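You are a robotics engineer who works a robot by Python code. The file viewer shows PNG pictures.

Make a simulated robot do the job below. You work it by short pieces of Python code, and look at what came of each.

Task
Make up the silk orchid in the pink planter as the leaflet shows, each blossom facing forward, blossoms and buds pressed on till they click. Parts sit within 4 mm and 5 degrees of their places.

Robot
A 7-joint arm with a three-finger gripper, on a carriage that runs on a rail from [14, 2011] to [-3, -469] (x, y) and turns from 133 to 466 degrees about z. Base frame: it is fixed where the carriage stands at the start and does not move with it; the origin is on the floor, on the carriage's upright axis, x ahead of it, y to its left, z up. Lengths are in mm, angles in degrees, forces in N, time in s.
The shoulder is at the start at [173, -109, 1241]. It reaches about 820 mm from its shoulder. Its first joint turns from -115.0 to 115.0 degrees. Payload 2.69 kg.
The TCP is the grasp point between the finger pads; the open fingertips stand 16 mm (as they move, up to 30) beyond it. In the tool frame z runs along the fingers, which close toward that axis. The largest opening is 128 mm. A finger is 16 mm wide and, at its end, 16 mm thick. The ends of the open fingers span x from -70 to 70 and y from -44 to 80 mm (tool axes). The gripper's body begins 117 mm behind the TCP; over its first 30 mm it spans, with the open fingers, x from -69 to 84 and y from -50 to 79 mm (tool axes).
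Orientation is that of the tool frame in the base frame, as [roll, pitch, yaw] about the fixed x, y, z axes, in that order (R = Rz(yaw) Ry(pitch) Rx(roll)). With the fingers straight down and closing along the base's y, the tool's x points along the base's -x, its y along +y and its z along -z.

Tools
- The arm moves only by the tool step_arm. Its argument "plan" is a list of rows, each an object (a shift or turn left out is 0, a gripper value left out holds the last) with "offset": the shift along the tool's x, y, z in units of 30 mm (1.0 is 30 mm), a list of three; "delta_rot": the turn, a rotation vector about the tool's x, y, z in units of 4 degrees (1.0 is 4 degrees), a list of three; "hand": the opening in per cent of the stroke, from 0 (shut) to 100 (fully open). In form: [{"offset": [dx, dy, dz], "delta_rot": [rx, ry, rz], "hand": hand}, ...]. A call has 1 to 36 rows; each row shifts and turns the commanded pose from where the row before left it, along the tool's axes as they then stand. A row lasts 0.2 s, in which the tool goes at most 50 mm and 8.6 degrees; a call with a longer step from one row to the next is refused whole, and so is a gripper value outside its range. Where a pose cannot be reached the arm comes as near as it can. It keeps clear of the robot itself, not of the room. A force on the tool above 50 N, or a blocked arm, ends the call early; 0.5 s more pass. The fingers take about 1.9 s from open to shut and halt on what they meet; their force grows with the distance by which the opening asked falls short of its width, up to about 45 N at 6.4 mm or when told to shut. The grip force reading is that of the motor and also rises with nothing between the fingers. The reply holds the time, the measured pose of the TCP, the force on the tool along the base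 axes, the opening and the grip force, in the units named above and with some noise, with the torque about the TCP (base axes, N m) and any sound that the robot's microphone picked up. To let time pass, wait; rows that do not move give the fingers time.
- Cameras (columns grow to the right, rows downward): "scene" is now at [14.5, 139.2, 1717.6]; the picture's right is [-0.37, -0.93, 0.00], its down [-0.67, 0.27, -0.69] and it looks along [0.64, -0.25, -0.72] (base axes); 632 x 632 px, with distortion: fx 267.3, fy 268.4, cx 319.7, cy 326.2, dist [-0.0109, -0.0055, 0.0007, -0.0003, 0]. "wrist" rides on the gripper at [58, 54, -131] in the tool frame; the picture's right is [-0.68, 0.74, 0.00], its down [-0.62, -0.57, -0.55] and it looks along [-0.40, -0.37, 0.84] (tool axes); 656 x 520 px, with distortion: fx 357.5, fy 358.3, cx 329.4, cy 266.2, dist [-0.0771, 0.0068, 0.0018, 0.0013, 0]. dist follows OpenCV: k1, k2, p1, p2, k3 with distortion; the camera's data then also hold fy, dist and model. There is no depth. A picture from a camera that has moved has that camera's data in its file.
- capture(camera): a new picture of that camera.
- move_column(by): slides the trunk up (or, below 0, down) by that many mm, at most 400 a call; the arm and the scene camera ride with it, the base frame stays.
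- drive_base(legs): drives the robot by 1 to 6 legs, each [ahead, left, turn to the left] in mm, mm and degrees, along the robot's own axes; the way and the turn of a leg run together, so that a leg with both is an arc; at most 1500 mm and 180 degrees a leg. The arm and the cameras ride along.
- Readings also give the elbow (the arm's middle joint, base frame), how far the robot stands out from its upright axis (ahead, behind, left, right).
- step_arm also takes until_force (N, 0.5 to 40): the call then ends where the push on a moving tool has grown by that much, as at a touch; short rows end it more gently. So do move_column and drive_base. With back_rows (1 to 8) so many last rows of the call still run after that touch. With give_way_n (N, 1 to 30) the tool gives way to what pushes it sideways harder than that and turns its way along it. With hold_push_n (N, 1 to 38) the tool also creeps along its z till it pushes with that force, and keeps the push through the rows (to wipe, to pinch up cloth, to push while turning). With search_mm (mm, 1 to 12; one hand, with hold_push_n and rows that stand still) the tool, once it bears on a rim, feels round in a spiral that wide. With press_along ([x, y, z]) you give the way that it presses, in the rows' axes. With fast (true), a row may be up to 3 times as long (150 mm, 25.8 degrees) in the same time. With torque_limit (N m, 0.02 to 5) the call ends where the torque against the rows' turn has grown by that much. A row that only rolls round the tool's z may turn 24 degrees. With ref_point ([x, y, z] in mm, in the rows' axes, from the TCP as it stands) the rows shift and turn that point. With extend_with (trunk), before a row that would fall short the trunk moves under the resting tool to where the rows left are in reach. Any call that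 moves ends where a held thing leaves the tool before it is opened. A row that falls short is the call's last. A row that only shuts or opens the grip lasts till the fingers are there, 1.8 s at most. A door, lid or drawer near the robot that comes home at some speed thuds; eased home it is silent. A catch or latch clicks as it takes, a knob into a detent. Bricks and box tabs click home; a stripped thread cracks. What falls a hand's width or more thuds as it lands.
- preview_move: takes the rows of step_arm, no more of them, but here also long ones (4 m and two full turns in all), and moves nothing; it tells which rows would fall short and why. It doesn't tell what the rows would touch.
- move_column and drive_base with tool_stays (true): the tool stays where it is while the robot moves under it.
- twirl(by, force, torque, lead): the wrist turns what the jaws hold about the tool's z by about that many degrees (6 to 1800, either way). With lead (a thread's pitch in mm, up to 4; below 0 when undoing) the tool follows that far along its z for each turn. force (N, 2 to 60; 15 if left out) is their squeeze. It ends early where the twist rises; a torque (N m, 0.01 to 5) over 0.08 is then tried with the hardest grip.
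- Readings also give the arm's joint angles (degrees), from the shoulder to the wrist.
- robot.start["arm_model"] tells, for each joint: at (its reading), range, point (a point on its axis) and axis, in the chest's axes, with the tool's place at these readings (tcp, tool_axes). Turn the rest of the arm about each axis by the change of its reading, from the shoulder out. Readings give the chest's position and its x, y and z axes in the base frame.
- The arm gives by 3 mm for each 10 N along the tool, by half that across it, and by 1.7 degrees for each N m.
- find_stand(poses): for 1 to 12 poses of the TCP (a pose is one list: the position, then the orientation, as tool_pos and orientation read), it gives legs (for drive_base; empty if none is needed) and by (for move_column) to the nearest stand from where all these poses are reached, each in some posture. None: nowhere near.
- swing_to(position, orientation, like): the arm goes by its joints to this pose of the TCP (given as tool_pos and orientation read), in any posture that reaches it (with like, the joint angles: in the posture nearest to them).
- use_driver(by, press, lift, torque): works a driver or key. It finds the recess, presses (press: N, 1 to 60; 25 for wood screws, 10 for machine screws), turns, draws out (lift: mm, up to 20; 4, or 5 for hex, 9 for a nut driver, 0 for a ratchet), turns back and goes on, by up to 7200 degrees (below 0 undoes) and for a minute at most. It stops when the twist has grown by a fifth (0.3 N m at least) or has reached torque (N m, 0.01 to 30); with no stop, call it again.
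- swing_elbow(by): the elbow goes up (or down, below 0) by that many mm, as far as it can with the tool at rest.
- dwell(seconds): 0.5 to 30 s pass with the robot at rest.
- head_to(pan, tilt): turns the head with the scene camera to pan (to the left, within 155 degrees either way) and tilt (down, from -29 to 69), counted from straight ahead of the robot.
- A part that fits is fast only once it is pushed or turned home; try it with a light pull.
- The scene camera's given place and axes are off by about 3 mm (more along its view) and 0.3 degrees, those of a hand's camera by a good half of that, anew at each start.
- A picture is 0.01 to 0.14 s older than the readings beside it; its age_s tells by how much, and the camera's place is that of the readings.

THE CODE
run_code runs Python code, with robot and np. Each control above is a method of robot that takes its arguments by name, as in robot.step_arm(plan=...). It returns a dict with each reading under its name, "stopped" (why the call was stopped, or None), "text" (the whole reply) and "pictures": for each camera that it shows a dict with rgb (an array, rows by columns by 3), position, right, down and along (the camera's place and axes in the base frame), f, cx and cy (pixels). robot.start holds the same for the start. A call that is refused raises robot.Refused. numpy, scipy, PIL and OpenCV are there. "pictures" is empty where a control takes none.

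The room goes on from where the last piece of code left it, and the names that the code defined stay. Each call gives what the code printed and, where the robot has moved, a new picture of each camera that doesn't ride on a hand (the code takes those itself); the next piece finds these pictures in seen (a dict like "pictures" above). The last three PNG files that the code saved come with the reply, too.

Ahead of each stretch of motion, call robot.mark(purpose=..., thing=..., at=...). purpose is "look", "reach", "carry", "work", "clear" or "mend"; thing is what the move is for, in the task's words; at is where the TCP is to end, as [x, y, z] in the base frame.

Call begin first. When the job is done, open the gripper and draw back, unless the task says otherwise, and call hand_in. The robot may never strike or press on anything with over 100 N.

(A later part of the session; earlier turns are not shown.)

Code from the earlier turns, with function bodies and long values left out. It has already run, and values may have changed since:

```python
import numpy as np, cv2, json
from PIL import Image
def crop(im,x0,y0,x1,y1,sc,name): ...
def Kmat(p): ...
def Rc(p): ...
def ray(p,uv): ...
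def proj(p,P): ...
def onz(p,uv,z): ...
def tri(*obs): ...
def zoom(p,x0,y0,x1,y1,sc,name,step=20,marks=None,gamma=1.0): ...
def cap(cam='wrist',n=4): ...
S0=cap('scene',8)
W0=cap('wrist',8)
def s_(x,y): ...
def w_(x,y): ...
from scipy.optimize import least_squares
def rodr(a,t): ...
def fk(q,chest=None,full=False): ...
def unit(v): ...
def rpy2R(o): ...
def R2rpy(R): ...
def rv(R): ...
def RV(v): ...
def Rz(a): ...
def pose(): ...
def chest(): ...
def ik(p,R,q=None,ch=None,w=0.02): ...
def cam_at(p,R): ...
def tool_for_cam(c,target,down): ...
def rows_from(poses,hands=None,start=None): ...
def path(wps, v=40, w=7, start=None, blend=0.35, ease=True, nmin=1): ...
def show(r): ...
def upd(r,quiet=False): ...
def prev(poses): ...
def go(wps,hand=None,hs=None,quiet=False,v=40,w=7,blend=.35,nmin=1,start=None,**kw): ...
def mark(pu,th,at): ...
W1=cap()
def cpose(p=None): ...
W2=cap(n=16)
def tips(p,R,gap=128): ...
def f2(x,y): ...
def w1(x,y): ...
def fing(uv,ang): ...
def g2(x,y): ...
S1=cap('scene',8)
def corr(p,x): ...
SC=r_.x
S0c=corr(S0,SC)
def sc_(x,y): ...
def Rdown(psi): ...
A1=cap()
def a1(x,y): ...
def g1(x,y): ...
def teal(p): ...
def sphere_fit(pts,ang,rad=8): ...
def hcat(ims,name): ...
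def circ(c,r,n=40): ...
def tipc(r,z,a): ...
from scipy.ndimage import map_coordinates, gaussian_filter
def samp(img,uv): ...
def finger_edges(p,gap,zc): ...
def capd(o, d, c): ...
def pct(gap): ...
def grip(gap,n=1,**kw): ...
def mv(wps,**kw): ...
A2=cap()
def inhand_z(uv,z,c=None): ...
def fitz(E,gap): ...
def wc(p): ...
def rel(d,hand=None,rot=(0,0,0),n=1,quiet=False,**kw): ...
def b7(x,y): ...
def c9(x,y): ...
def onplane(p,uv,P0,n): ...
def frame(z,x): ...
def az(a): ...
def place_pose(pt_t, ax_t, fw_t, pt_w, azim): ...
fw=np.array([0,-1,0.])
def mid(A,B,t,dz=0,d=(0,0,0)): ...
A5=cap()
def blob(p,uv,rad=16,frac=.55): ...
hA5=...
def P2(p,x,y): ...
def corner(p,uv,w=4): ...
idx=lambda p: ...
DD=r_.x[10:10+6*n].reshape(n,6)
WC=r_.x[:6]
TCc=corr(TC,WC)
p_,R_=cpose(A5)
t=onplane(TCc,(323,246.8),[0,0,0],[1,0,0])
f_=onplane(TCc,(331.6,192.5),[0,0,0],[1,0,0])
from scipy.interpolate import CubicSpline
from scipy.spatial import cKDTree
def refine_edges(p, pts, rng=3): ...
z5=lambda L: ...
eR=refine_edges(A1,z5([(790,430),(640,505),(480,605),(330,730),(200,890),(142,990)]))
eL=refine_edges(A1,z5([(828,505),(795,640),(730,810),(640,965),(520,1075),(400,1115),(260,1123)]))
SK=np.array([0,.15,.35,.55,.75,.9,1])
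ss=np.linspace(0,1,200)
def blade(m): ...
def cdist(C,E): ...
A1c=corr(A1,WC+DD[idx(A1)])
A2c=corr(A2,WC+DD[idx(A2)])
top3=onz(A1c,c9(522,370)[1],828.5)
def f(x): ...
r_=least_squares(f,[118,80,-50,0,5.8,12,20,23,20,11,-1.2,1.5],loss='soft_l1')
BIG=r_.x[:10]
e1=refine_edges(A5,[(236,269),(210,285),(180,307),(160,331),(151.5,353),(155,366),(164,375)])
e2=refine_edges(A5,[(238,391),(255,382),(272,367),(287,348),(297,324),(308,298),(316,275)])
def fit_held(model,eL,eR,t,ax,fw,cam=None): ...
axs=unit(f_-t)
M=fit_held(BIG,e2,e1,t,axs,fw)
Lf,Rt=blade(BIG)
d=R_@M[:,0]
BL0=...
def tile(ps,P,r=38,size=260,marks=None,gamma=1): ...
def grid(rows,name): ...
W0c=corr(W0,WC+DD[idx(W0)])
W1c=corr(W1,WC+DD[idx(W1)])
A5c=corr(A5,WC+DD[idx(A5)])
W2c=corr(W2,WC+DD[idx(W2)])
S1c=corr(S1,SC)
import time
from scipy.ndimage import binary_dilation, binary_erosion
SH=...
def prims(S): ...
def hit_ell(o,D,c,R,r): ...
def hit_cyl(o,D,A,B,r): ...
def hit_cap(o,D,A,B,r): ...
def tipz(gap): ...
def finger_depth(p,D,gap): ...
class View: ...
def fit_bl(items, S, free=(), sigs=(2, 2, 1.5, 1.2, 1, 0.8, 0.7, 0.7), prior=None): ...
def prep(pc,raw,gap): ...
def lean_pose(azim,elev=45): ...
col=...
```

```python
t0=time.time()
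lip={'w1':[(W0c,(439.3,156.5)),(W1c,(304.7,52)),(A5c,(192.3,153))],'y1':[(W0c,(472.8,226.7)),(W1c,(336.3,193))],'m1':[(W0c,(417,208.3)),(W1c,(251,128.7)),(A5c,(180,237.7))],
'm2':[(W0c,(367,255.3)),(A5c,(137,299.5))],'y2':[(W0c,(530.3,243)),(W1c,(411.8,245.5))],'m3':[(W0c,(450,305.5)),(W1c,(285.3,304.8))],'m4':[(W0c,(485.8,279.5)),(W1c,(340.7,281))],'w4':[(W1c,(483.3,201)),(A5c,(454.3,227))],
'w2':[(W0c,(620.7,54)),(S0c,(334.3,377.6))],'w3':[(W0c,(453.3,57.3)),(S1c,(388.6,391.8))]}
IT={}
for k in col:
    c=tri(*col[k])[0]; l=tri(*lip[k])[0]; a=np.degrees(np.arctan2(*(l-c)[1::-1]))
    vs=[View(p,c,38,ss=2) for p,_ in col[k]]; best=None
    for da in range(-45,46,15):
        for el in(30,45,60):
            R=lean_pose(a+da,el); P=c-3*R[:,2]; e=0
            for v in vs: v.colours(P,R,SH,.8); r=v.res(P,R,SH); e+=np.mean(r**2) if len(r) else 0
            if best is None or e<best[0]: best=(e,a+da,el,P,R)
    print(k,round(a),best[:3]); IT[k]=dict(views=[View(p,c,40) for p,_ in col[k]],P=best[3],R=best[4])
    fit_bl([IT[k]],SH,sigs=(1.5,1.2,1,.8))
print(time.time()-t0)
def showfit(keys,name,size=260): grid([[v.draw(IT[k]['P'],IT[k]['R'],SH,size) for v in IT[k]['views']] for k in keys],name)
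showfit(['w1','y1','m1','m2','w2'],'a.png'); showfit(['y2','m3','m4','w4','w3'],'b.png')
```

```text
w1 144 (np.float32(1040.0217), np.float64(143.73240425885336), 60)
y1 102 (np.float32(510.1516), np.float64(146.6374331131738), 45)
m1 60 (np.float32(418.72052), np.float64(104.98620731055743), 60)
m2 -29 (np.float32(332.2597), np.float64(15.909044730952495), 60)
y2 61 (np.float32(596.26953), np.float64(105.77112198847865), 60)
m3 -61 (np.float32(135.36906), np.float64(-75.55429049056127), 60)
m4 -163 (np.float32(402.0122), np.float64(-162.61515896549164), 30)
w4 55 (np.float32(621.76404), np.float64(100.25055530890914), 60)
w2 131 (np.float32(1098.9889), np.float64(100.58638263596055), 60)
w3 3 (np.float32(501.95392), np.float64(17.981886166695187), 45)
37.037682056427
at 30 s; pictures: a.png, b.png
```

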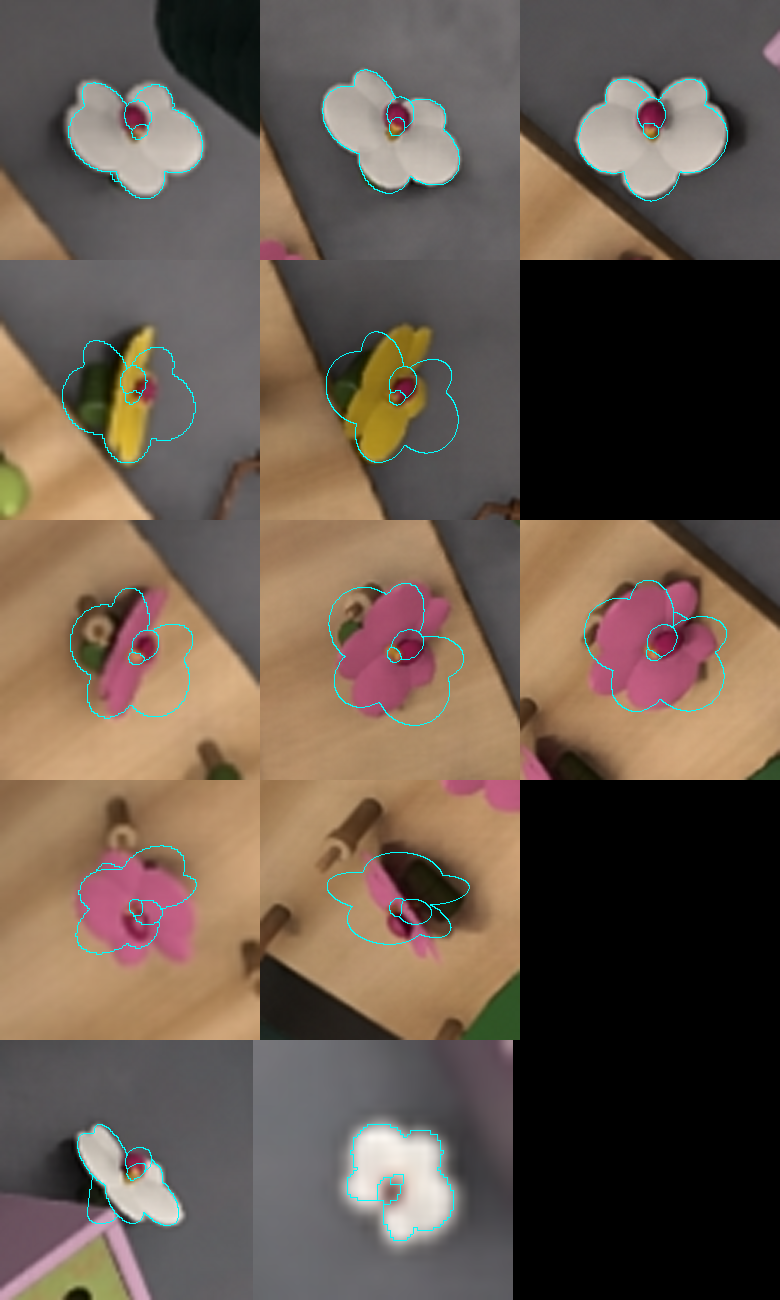

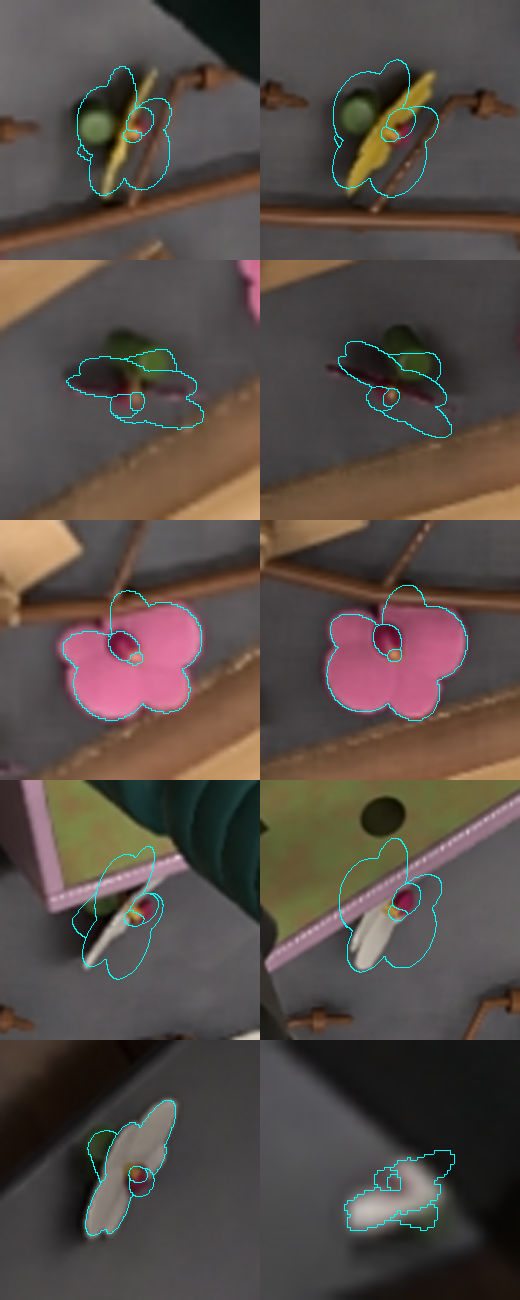

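```python
def desc(it):
    Z=it['R'][:,2]; X=it['R'][:,0]; return 'P %s az %.1f el %.1f roll %.1f'%(it['P'],np.degrees(np.arctan2(Z[1],Z[0])),np.degrees(np.arcsin(Z[2])),np.degrees(np.arcsin(X[2])))
def cmask(img,c):
    r,g,b=[img[...,i] for i in range(3)]
    if c=='w': return (r>115)&(b>.75*r)&(g>.88*r)
    if c=='y': return (r>90)&(b<.4*r)&(g>.72*r)
    if c=='g': return (g>1.12*r)&(g>1.3*b)
    return (r>1.45*g)&(b>1.1*g)
def search(it,c,c0,azs=range(0,360,12),els=(25,40,55),rolls=(0,)):
    vs=[View(v.p,c0,36,ss=1) for v in it['views']]; best=None
    for a in azs:
        for el in els:
          for ro in rolls:
            R=lean_pose(a,el)@Rz(ro);P=c0-3*R[:,2];sc=0
            for v in vs:
                l=v.labels(P,R,SH); m=cmask(v.img,c); mm=(l==1)|((l==2)&(c=='m')); g=cmask(v.img,'g')
                sc+=(m&mm).sum()/((m|mm).sum()+1)+.3*(g&(l==4)).sum()/((l==4).sum()+30)
            if best is None or sc>best[0]: best=(sc,a,el,ro,P,R)
    it['P'],it['R']=best[4:]; return best[:4]
for k in('w1','m4','w2','w3'): print(k,desc(IT[k]))
for k in('y1','m1','m2','y2','m3','w4'):
    print(k,search(IT[k],k[0],tri(*col[k])[0],rolls=(-20,0,20) if k=='m2' else(0,))); fit_bl([IT[k]],SH,sigs=(1.2,1,.8,.8)); print(k,desc(IT[k]))
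showfit(['y1','m1','m2'],'a.png',300); showfit(['y2','m3','w4'],'b.png',300)
```

```text
w1 P [ 506.7  -398.47  784.14] az 124.5 el 43.3 roll 9.8
m4 P [ 747.56 -452.66  782.83] az 168.4 el 46.6 roll 12.0
w2 P [ 547.66 -140.81  782.6 ] az 119.3 el 42.1 roll -8.2
w3 P [ 404.72 -309.28  776.9 ] az 21.4 el 40.0 roll -9.5
y1 (np.float64(1.5218627176592117), 60, 40, 0)
y1 P [ 633.07 -422.12  783.04] az 57.0 el 38.7 roll 11.7
m1 (np.float64(2.207758341011141), 48, 40, 0)
m1 P [ 538.11 -470.41  793.28] az 50.0 el 44.9 roll 3.0
m2 (np.float64(1.2825339558573854), 228, 55, -20)
m2 P [ 549.78 -569.48  792.64] az -127.9 el 51.8 roll -21.3
y2 (np.float64(0.9078070902460469), 48, 40, 0)
y2 P [ 721.71 -363.06  783.8 ] az 46.8 el 38.2 roll -14.9
m3 (np.float64(0.7792492835089184), 312, 40, 0)
m3 P [ 751.19 -527.86  777.39] az -44.2 el 31.2 roll -11.8
w4 (np.float64(0.7257876761688382), 48, 25, 0)
w4 P [ 694.74 -279.16  784.22] az 44.4 el 32.2 roll -3.7
at 30 s; pictures: a.png, b.png
```

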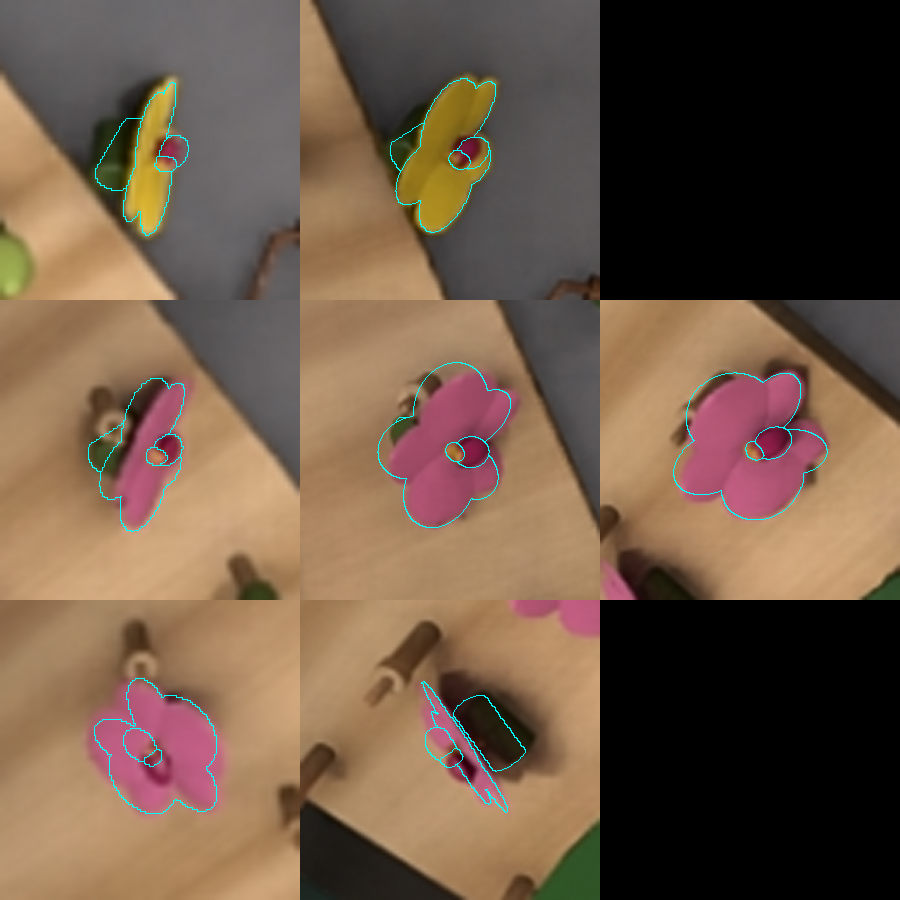

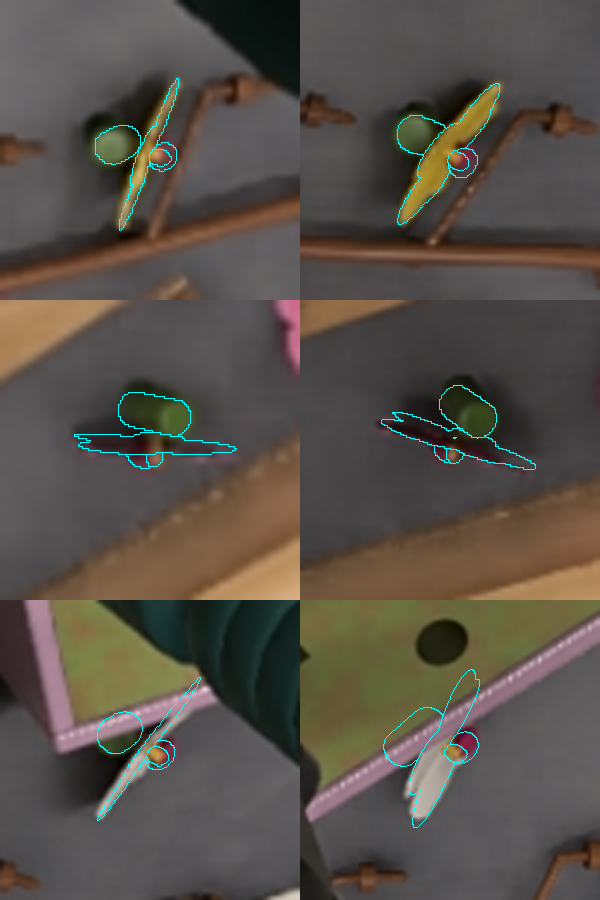

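```python
SH.update(kt=15,ky=-2,kz=-11,kl=22)
def sock(S):
    a=np.array([0,np.cos(np.radians(S['kt'])),np.sin(np.radians(S['kt']))]); c=np.array([0,S['ky'],S['kz']]); return c-a*S['kl']/2,c+a*S['kl']/2,a
def _labels(s,P,R,S):
    o=R.T@(s.o-P);D=s.D@R;E=prims(S);A,B,_=sock(S)
    T=np.array([hit_ell(o,D,c,M,r) for _,c,M,r in E]+[hit_cyl(o,D,A,B,S['kr'])])
    s.t=T.min(0); return np.where(np.isfinite(s.t),np.array([e[0] for e in E]+[4])[T.argmin(0)],0).reshape(s.h*s.ss,s.w*s.ss)
View.labels=_labels
def _colours(s,P,R,S,sig):
    m=s.soft(s.labels(P,R,S),sig); dist=np.linalg.norm(P-s.o)
    occ=(s.fd<np.where(np.isfinite(s.t),s.t,dist+5)).reshape(s.h*s.ss,s.w*s.ss).astype(np.float32)
    occ=cv2.dilate(cv2.resize(occ,(s.w,s.h),interpolation=cv2.INTER_AREA),np.ones((3,3)))>0
    if s.ign is not None:
        for poly in s.ign:
            mm=np.zeros((s.h,s.w),np.uint8); cv2.fillPoly(mm,[np.round(np.array(poly)-[s.x0,s.y0]).astype(np.int32)],1); occ|=mm>0
    s.im=cv2.GaussianBlur(s.img,(0,0),np.sqrt(sig**2-.55**2)) if sig>.6 else s.img
    s.C=[]; cm=cmask(s.img,s.c) if getattr(s,'c',None) else None
    for k in range(5):
        w=(m[...,k].clip(0,1)**(12 if k==0 else 6)*~occ).astype(np.float32)
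        if cm is not None:
            if k==0: w=w*(~binary_dilation(cm)+.02).astype(np.float32)
            if k==1: w=w*(cm+.02).astype(np.float32)
        w=w+1e-12; g=(s.img*w[...,None]).sum((0,1))/w.sum(); sg=[3,6,8,8,5][k]
        s.C.append((cv2.GaussianBlur(s.img*w[...,None],(0,0),sg)+1e-3*g)/(cv2.GaussianBlur(w,(0,0),sg)+1e-3)[...,None])
    s.C=np.stack(s.C,2); s.sel=binary_dilation(m[...,0]<.9,iterations=3)&~occ; s.sig=sig
View.colours=_colours
for k in IT:
    for v in IT[k]['views']: v.c=k[0]
IT['m2']['R']=IT['m2']['R']@Rz(180)
search(IT['m2'],'m',tri(*col['m2'])[0],azs=(216,228,240),els=(45,55),rolls=range(0,360,20))
t0=time.time()
for k in IT: fit_bl([IT[k]],SH,sigs=(1.5,1.2,1))
fr=['lx','ly','la','lb','lsw','ty','tz','ta','tb','sx','sy','sz','sa','sb','srot','py','pz','pa','pb','pc','cz','cr','kt','ky','kz','kl','kr']
SH,e=fit_bl([IT[k] for k in('w1','y1','m1','m2','y2','m3')],SH,free=fr,sigs=(1.2,1,.8,.7,.7,.7))
print({k:round(float(v),1) for k,v in SH.items()},e,time.time()-t0)
for k in IT: print(k,desc(IT[k]))
showfit(['w1','y1','m1','m2'],'a.png',300); showfit(['y2','m3'],'b.png',300)
```

```text
{'lx': 12.9, 'ly': 0.6, 'lz': 0.0, 'la': 12.9, 'lb': 14.7, 'lrot': 0.0, 'lsw': -7.5, 'ty': 13.7, 'tz': -0.4, 'ta': 9.6, 'tb': 10.2, 'sx': 9.4, 'sy': -14.1, 'sz': 0.6, 'sa': 7.7, 'sb': 9.7, 'srot': 41.4, 'py': -5.2, 'pz': 2.3, 'pa': 5.4, 'pb': 6.7, 'pc': 3.6, 'cy': 0.0, 'cz': 1.5, 'cr': 2.8, 'cc': 3.5, 'kz': -13.0, 'k0': -12.0, 'k1': 10.0, 'kr': 6.4, 'kt': 12.0, 'ky': -1.5, 'kl': 24.3} 11.079791 136.6501591205597
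w1 P [ 507.37 -399.38  783.38] az 127.2 el 36.2 roll 9.0
y1 P [ 632.53 -423.17  782.76] az 58.9 el 34.9 roll 10.2
m1 P [ 538.72 -469.24  795.19] az 40.7 el 35.7 roll 11.9
m2 P [ 549.19 -568.77  791.91] az -126.7 el 53.4 roll 34.5
y2 P [ 722.13 -363.3   781.44] az 45.7 el 36.0 roll -13.7
m3 P [ 750.87 -527.64  778.86] az -46.5 el 35.9 roll -8.0
m4 P [ 747.13 -452.44  783.84] az 163.5 el 40.3 roll 15.8
w4 P [ 694.98 -278.57  784.96] az 40.7 el 35.0 roll 4.7
w2 P [ 548.34 -140.56  782.15] az 119.6 el 40.8 roll -7.6
w3 P [ 405.17 -308.87  774.93] az 21.2 el 40.0 roll -9.0
at 30 s; pictures: a.png, b.png
```

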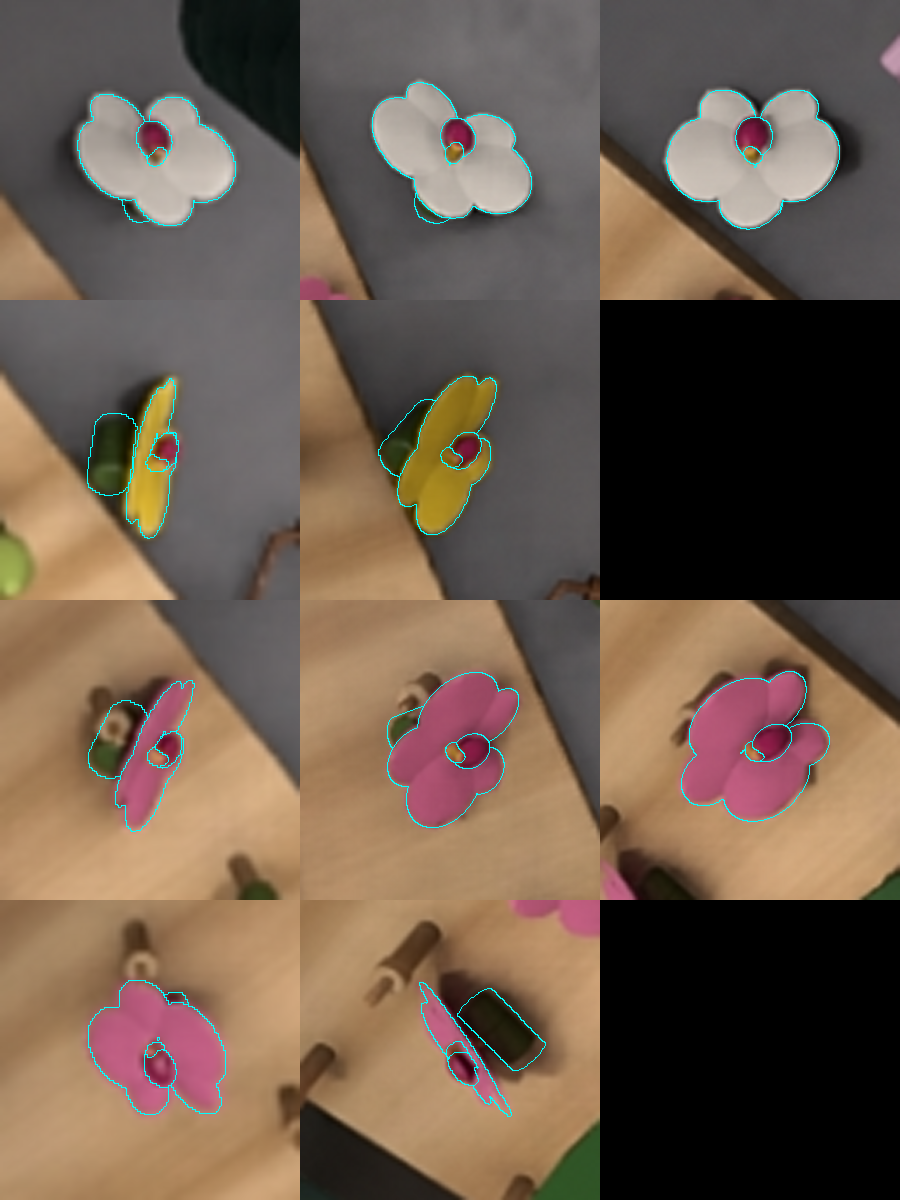

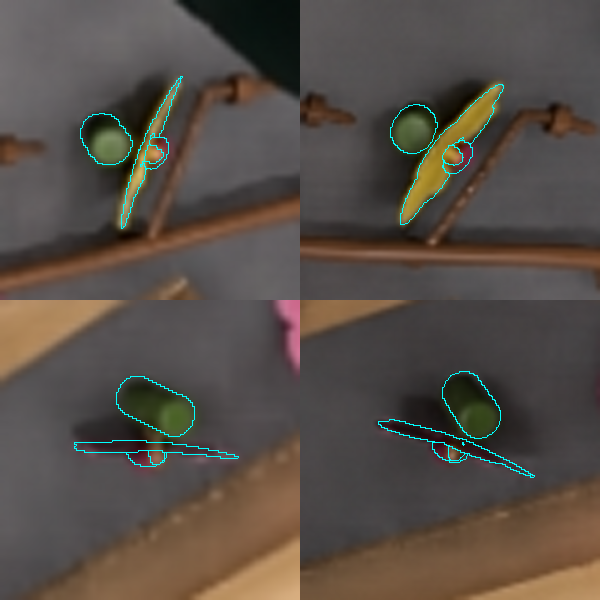

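```python
def cc(o):
    p,uv=o
    for a,b in((W0,W0c),(W1,W1c),(W2,W2c),(A5,A5c),(A1,A1c),(A2,A2c),(S0,S0c)):
        if p is a: return (b,uv)
    return (wc(p),uv)
def tric(*o): return tri(*[cc(x) for x in o])
print('block bottom',tric(w_(888,804),w1(826,572),(W2,(655-(440+915/6-.5),519-(330+903/6-.5)))))
print('leaflet BR',tric(w1(997,500),f2(932,1012),P2(A5,1007,536)))
print('board FL top',tric(w_(402,388),P2(A5,156,219)),'FR',tric(w_(82,672),w1(22,161),P2(A5,10,497)),'BL',tric(w_(714,780),w1(670,497)))
print('planter FR top',tric(w1(836,68),P2(A5,482,253)),'BL top',tric(P2(A5,1130,300),sc_(640,514)))
print('table FR',tric(w_(22,645),(S1c,(466.5,367))))
zoom(W1c,380,10,470,110,9,'a.png',10); zoom(A5c,60,95,130,150,12,'b.png',10); zoom(S1c,420,330,490,390,12,'c.png',10)
```

```text
block bottom (array([ 790.87, -373.6 ,  767.29]), array([0.74, 0.78, 1.51]))
leaflet BR (array([ 775.25, -263.73,  768.73]), array([0.9 , 2.34, 1.45]))
board FL top (array([ 411.68, -442.21,  773.44]), array([0.15, 0.15])) FR (array([ 409.98, -660.  ,  774.14]), array([0.35, 0.58, 0.86])) BL (array([ 697.01, -443.66,  777.52]), array([0.05, 0.05]))
planter FR top (array([ 517.86, -317.05,  852.94]), array([0.03, 0.03])) BL top (array([ 646.83, -187.71,  849.57]), array([2.24, 2.24]))
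table FR (array([ 373.39, -656.85,  803.22]), array([0.38, 0.38]))
at 30 s; pictures: a.png, b.png, c.png
```

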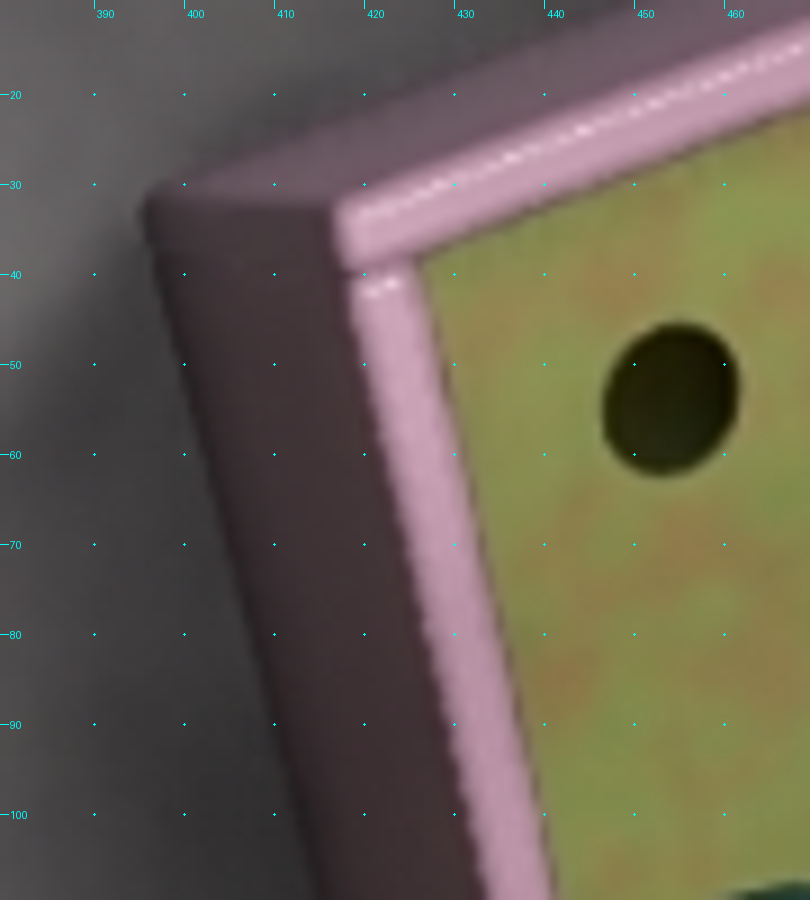

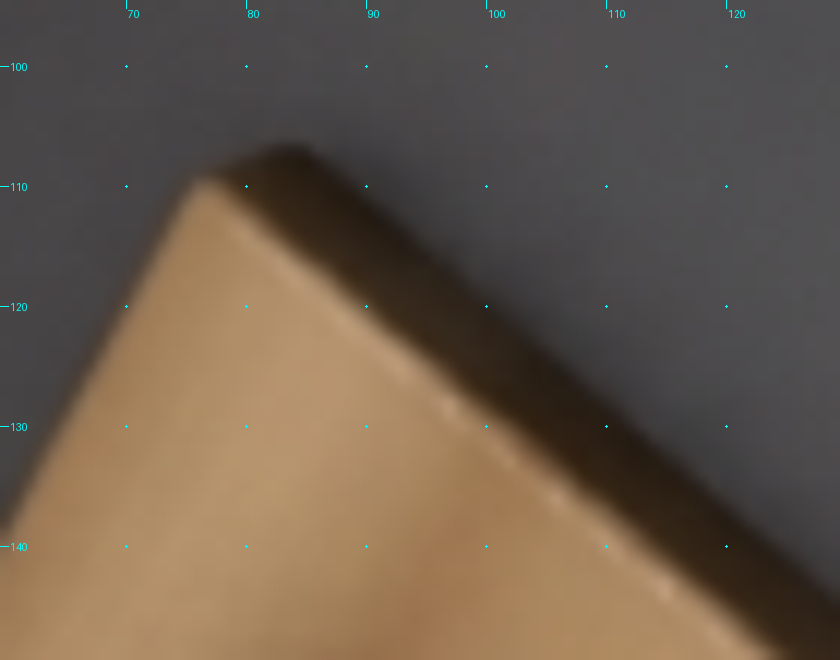

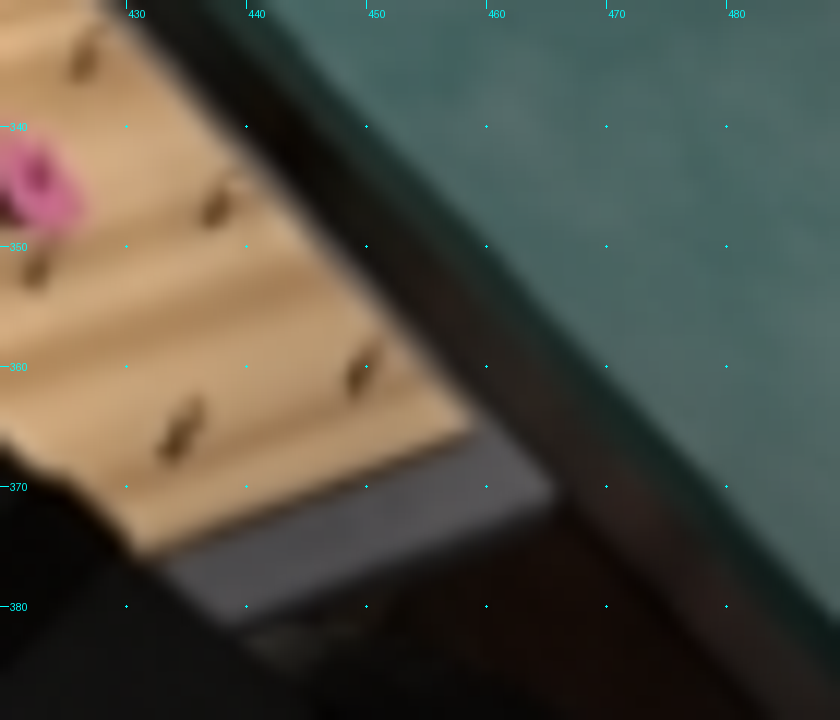

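```python
ZT=762.5
H={'R':np.array([583.0,-298.3,851.5]),'L':np.array([583.7,-206.0,851.5]),'F':np.array([537.2,-251.8,851.5]),'FL':np.array([539.3,-207.5,851.5]),'FR':np.array([538.7,-296.2,851.5]),'B':np.array([629.8,-252.4,851.5])}
p_,R_=cpose(A5); hole=onz(wc(A5),hA5['R'],851.5); foot=p_+R_@f_; d=hole-foot; print(d)
def seq(steps,hand=None,**kw):
    # steps: list of world shifts (optionally with world rotation vectors and an opening)
    R=cpose()[1]; rows=[]
    for st in steps:
        if not isinstance(st,dict): st={'d':st}
        row={'offset':[float(x) for x in R.T@np.array(st.get('d',(0,0,0)),float)/30]}
        if 'r' in st: row['delta_rot']=[float(x) for x in R.T@np.array(st['r'],float)/4]; R=RV(st['r'])@R
        if 'g' in st: row['hand']=pct(st['g'])
        rows.append(row)
    q=kw.pop('quiet',False); return upd(robot.step_arm(plan=rows,**kw),q)
mark('carry','a big leaf',p_+[d[0],d[1],-50])
r=seq([{'d':(d[0],d[1],-4),'r':(0,0,-.3)},(0,0,-4),(0,0,-4),(0,0,-4),(0,0,-4),(0,0,-4)],until_force=4)
A6=cap(); zoom(A6,280,140,380,280,7,'b.png',10); print(cpose(A6)[0]-p_)
```

```text
[  5.07   0.88 -17.81]
t 32.2 pos [584.2, -295.1, 904.2] ori [-174.0, 0.1, 179.6] F [-1.2, 0.1, -0.4] T [0.01, 0.06, 0.0] gap 19.3 gf 44.7 
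 q [8.9, 24.2, 64.6, 79.3, -19.3, 38.3, -34.9] chest [-0.9, -1.9, 1259.3]  
  >> joints allow a turn about the tool's z of: [230.0, -150.0]
[  4.42   0.65 -25.83]
at 33 s; pictures: scene, b.png
```

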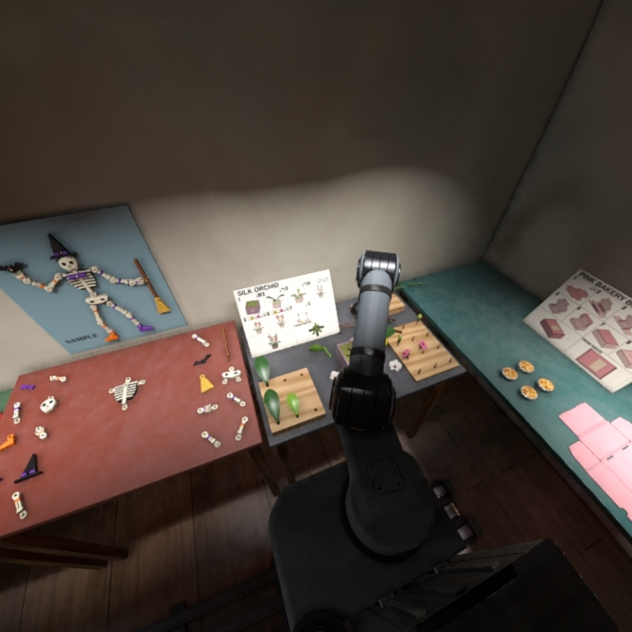

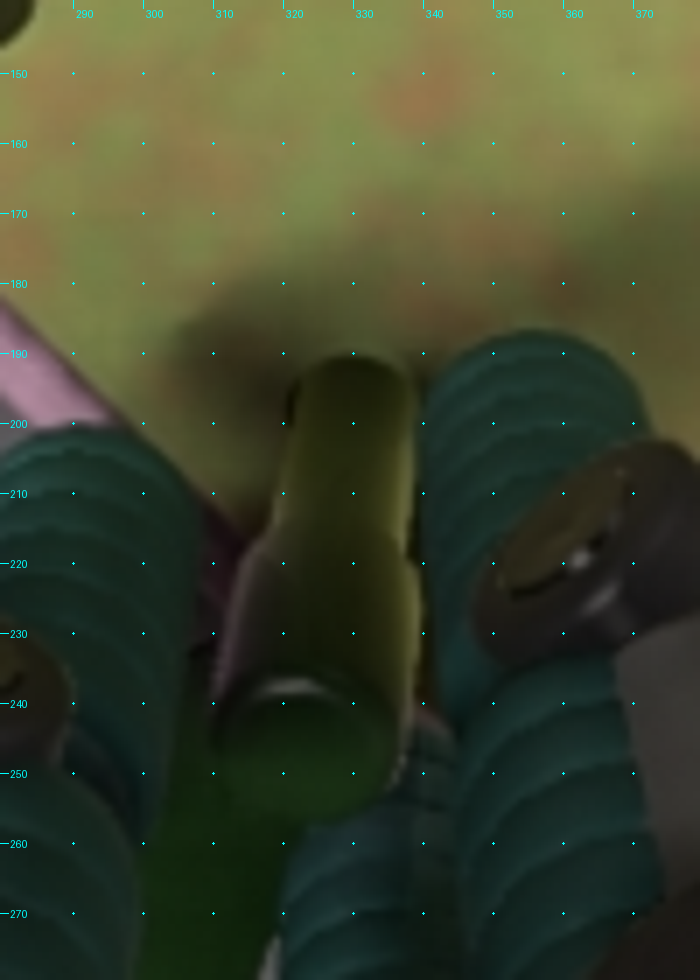

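```python
r=seq([(0,0,-4)]*4+[(0,0,-2.5)]*2,until_force=8)
A7=cap(); zoom(A7,280,140,380,280,7,'b.png',10); print(cpose(A7)[0])
```

```text
t 36.6 pos [584.3, -294.1, 881.5] ori [-174.0, 0.0, 179.6] F [-1.3, 0.4, 0.7] T [0.02, 0.1, -0.04] gap 18.7 gf 45.1 
 q [9.1, 23.9, 68.1, 77.4, -19.3, 36.5, -33.6] chest [-1.3, -1.8, 1259.3]  
  >> joints allow a turn about the tool's z of: [230.0, -150.0]
[ 583.68 -293.87  882.68]
at 37 s; pictures: scene, b.png
```

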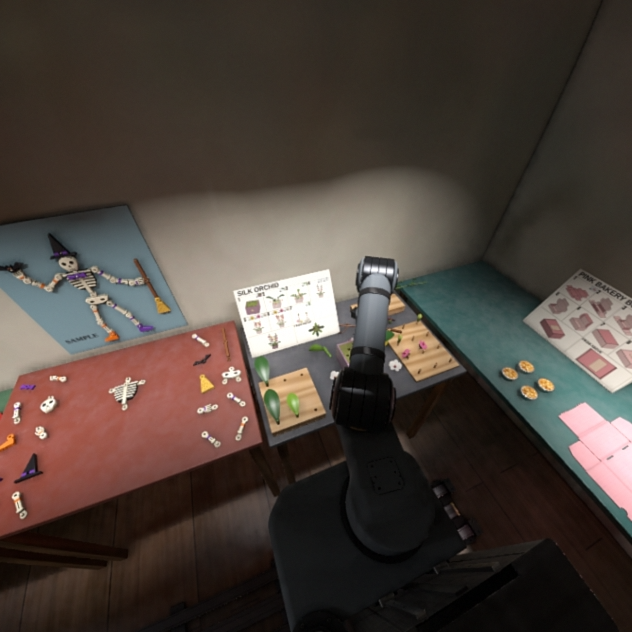

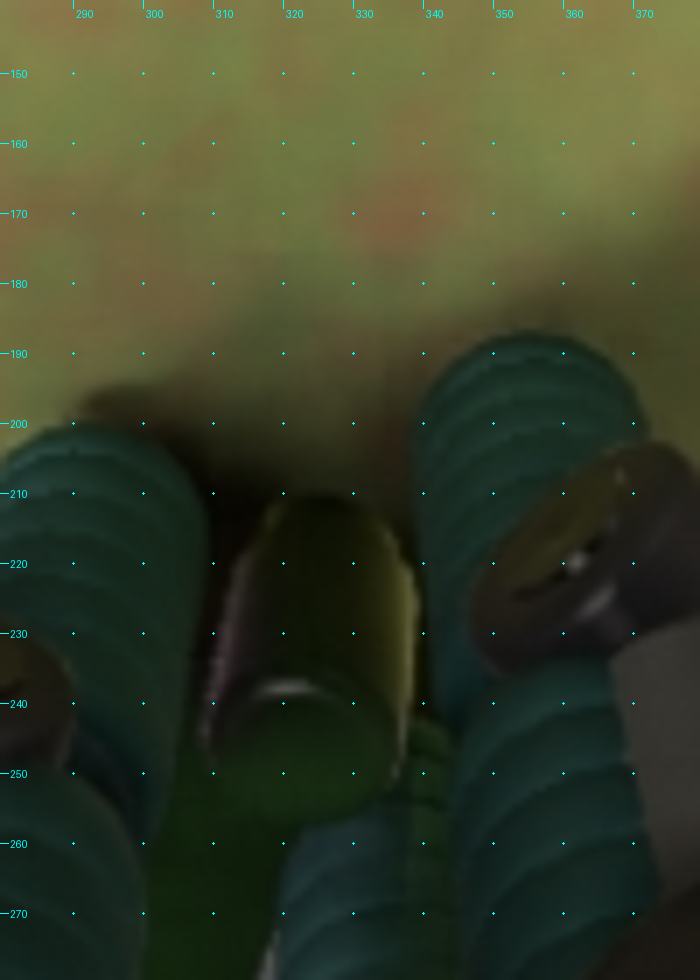

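```python
mark('work','a big leaf',[584,-294,879])
r=seq([(0,0,-1.5)]*4,until_force=6)
A8=cap(); zoom(A8,280,140,380,280,7,'b.png',10); print(cpose(A8)[0])
```

```text
t 39.2 pos [584.4, -295.5, 880.1] ori [-173.7, 0.2, 179.7] F [-1.9, 0.4, 2.2] T [0.0, 0.1, 0.0] gap 18.6 gf 45.2 
 q [9.2, 23.9, 68.5, 77.3, -19.2, 36.0, -33.6] chest [-1.2, 0.9, 1256.6] STOP stopped in row 4: the force on the tool changed by as much as was asked; the commanded pose now lies on the row's line, as far along as the tool got
  >> joints allow a turn about the tool's z of: [230.0, -150.0]
  >> stopped in row 4: the force on the tool changed by as much as was asked; the commanded pose now lies on the row's line, as far along as the tool got
[ 582.91 -295.89  880.28]
at 40 s; pictures: scene, b.png
```

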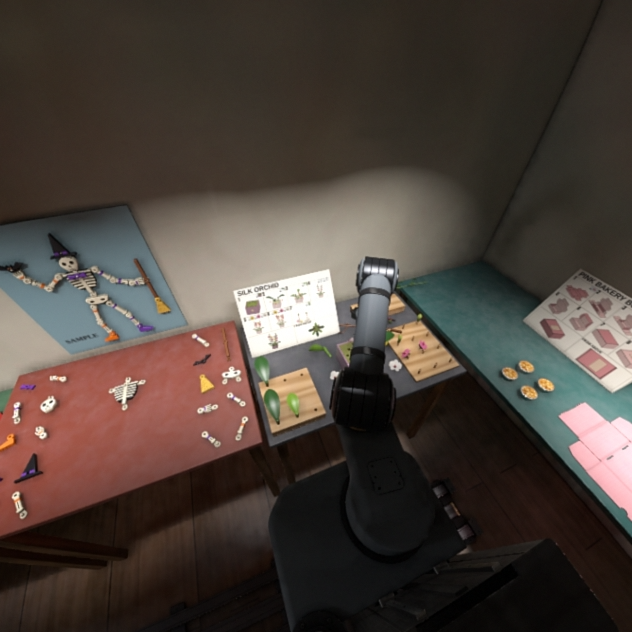

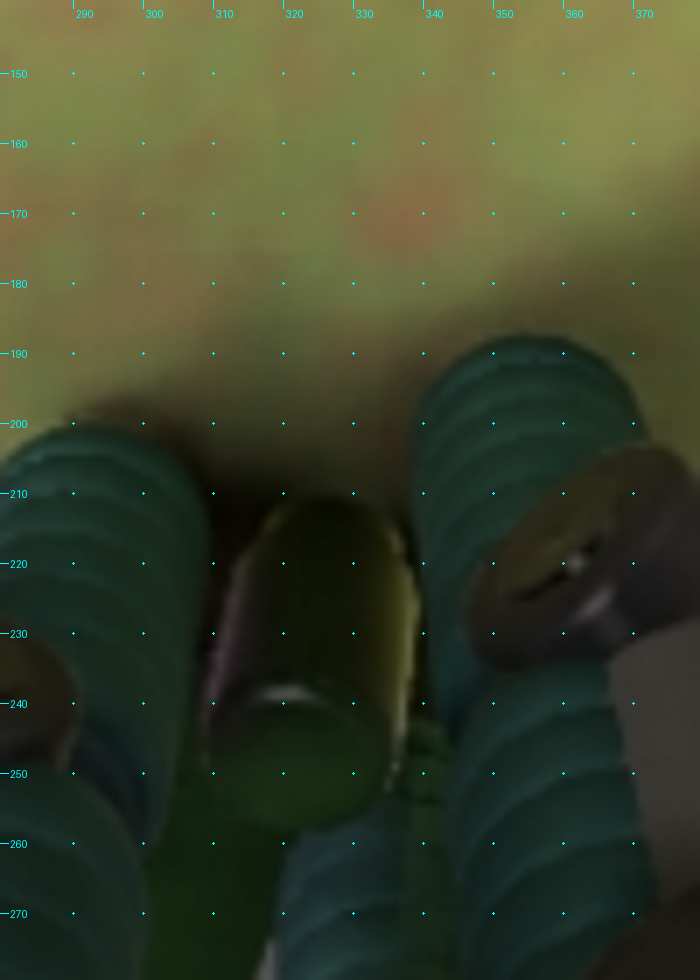

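```python
p_,R_=cpose()
mark('clear','a big leaf',p_+[0,0,70])
r=grip(32)
T=(np.array([430.5,128.3,890.]),Rdown(227))
up=(p_+[0,6,75],R_)
wp=[up,mid(up,T,.75,35),T]
prev(path(wp))
mark('reach','a big leaf',[430.5,128.3,836])
r=mv(wp,hand=pct(32))
B1=cap(); zoom(B1,0,0,656,520,2,'a.png',20)
S2=cap('scene',6); zoom(S2,245,290,450,445,6,'b.png',10)
```

```text
t 42.8 pos [584.2, -295.3, 880.4] ori [-174.3, 0.3, 179.6] F [-0.8, -0.9, 1.4] T [0.03, 0.03, -0.01] gap 31.6 gf 0.0 
 q [9.5, 23.8, 68.3, 77.4, -18.2, 36.0, -34.7] chest [-0.9, 0.8, 1256.6]  
  >> mean force: [-0.24, -0.34, 1.57]
  >> joints allow a turn about the tool's z of: [230.0, -150.0]
preview: every row is in reach
t 46.5 pos [433.1, 130.6, 886.4] ori [179.8, -0.3, -90.1] F [-0.2, -0.3, 0.4] T [-0.03, -0.03, 0.0] gap 31.6 gf 0.1 
 q [-57.1, 57.0, 53.7, 126.2, -45.0, 0.3, -44.8] chest [-0.9, 0.4, 1256.6]  
  >> joints allow a turn about the tool's z of: [270.0, -240.0]
 err [ 2.6  2.3 -3.6] [-0.3  0.2 -0.1]
 cam-err [ 2.01  1.93 -0.87] [-0.18 -0.02 -0.28]
at 46 s; pictures: scene, a.png, b.png
```

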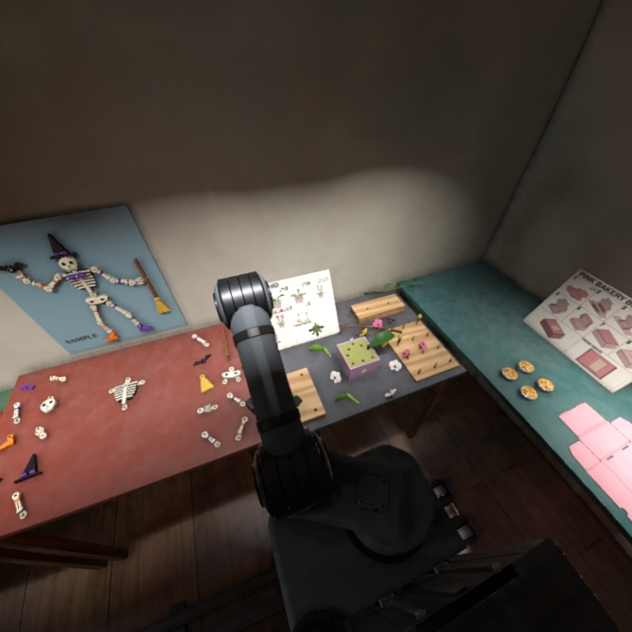

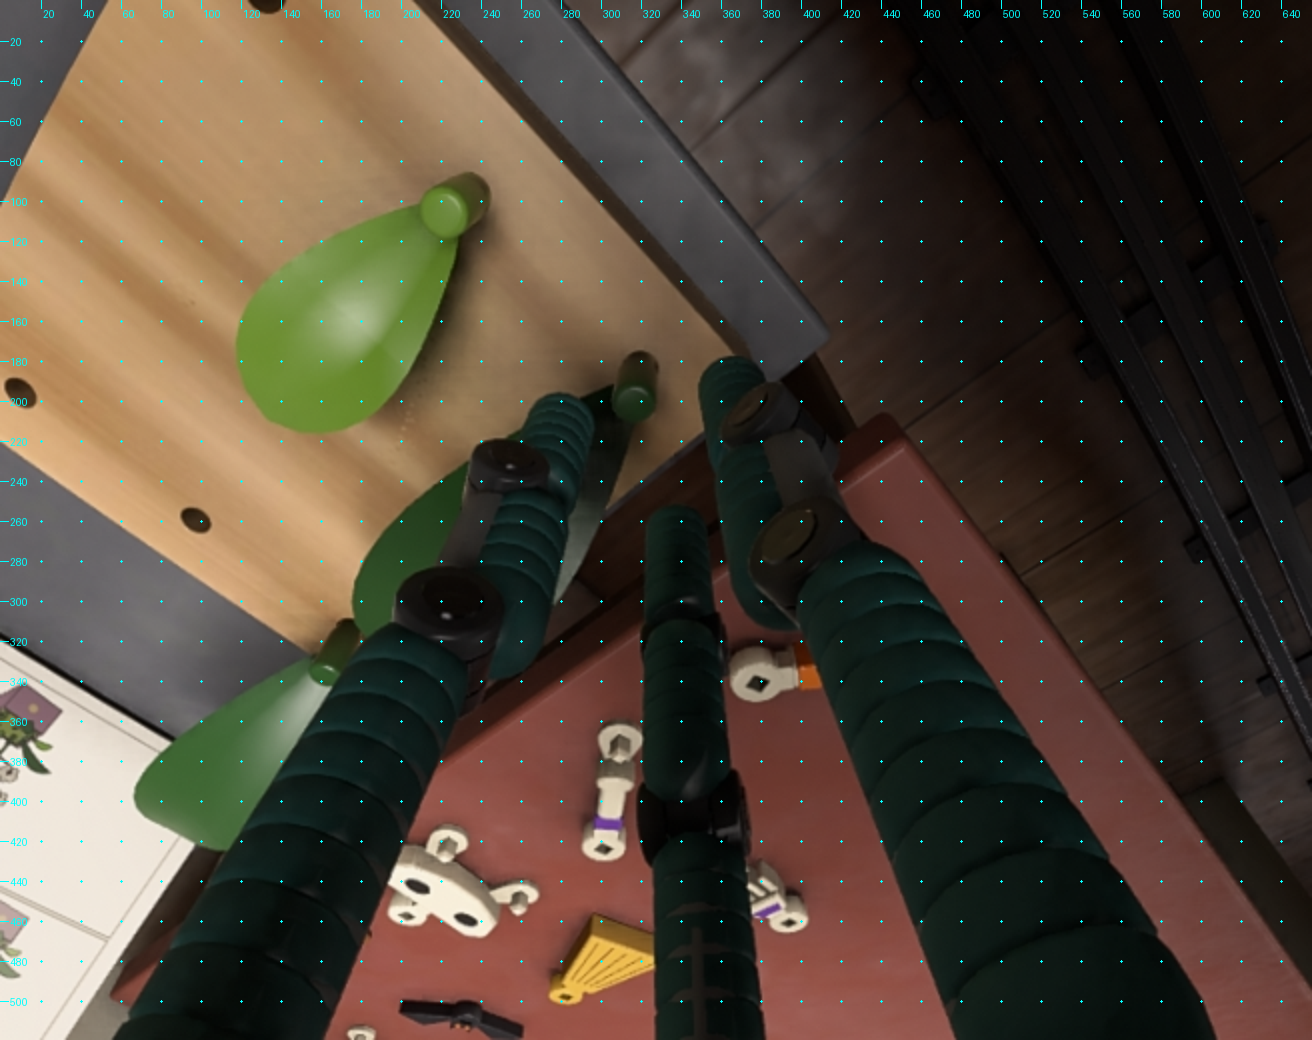

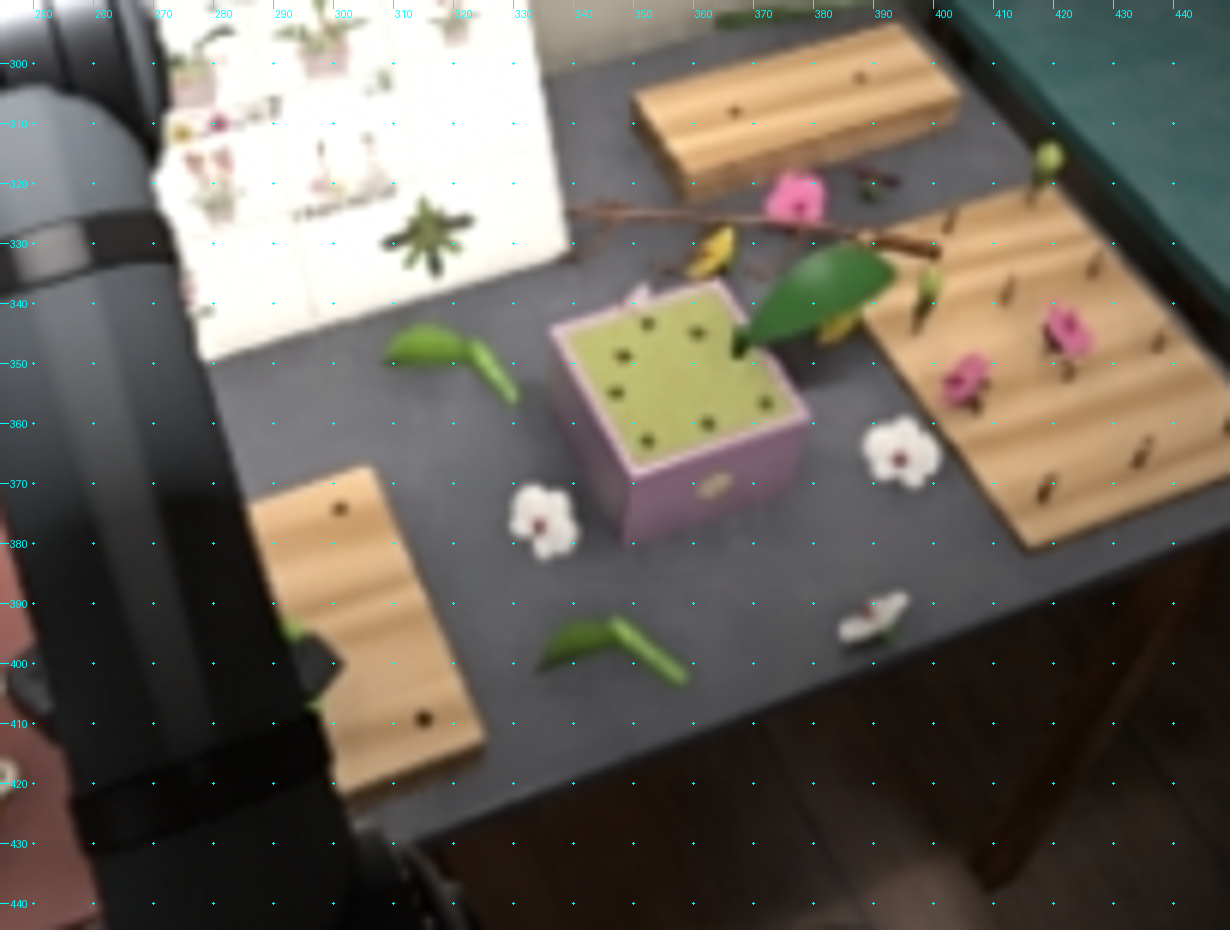

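```python
B1c=wc(B1)
tp=onz(B1c,(316.2,200.3),828.5); print(tp,onz(B1c,(319.3,184),803.5),tri((B1c,(316.2,200.3)),(A1c,c9(522,370)[1])))
print('small',onz(B1c,(222.3,105),828.5),onz(B1c,(233,97.5),803.5))
G=(np.array([tp[0]-7,tp[1],837.]),Rdown(226.5))
r=mv([G],v=20,hand=pct(28))
B2=cap(); zoom(B2,230,130,430,330,5,'a.png',10)
```

```text
[439.38 127.33 828.5 ] [438.14 127.6  803.5 ] (array([439.09, 127.25, 829.77]), array([0.27, 0.27]))
small [438.32  57.21 828.5 ] [438.45  56.71 803.5 ]
t 47.6 pos [432.7, 125.6, 835.0] ori [179.8, 0.1, -90.2] F [1.1, 0.8, -0.2] T [0.03, 0.03, -0.01] gap 27.5 gf 0.0 
 q [-65.3, 68.5, 64.9, 115.3, -46.7, 0.1, -46.2] chest [-0.8, 0.6, 1256.6]  
  >> joints allow a turn about the tool's z of: [360.0, -240.0]
 err [ 0.32 -1.73 -2.  ] [0.1 0.2 0.3]
 cam-err [ 1.15 -2.24 -1.9 ] [-0.01  0.2   0.31]
at 48 s; pictures: scene, a.png
```

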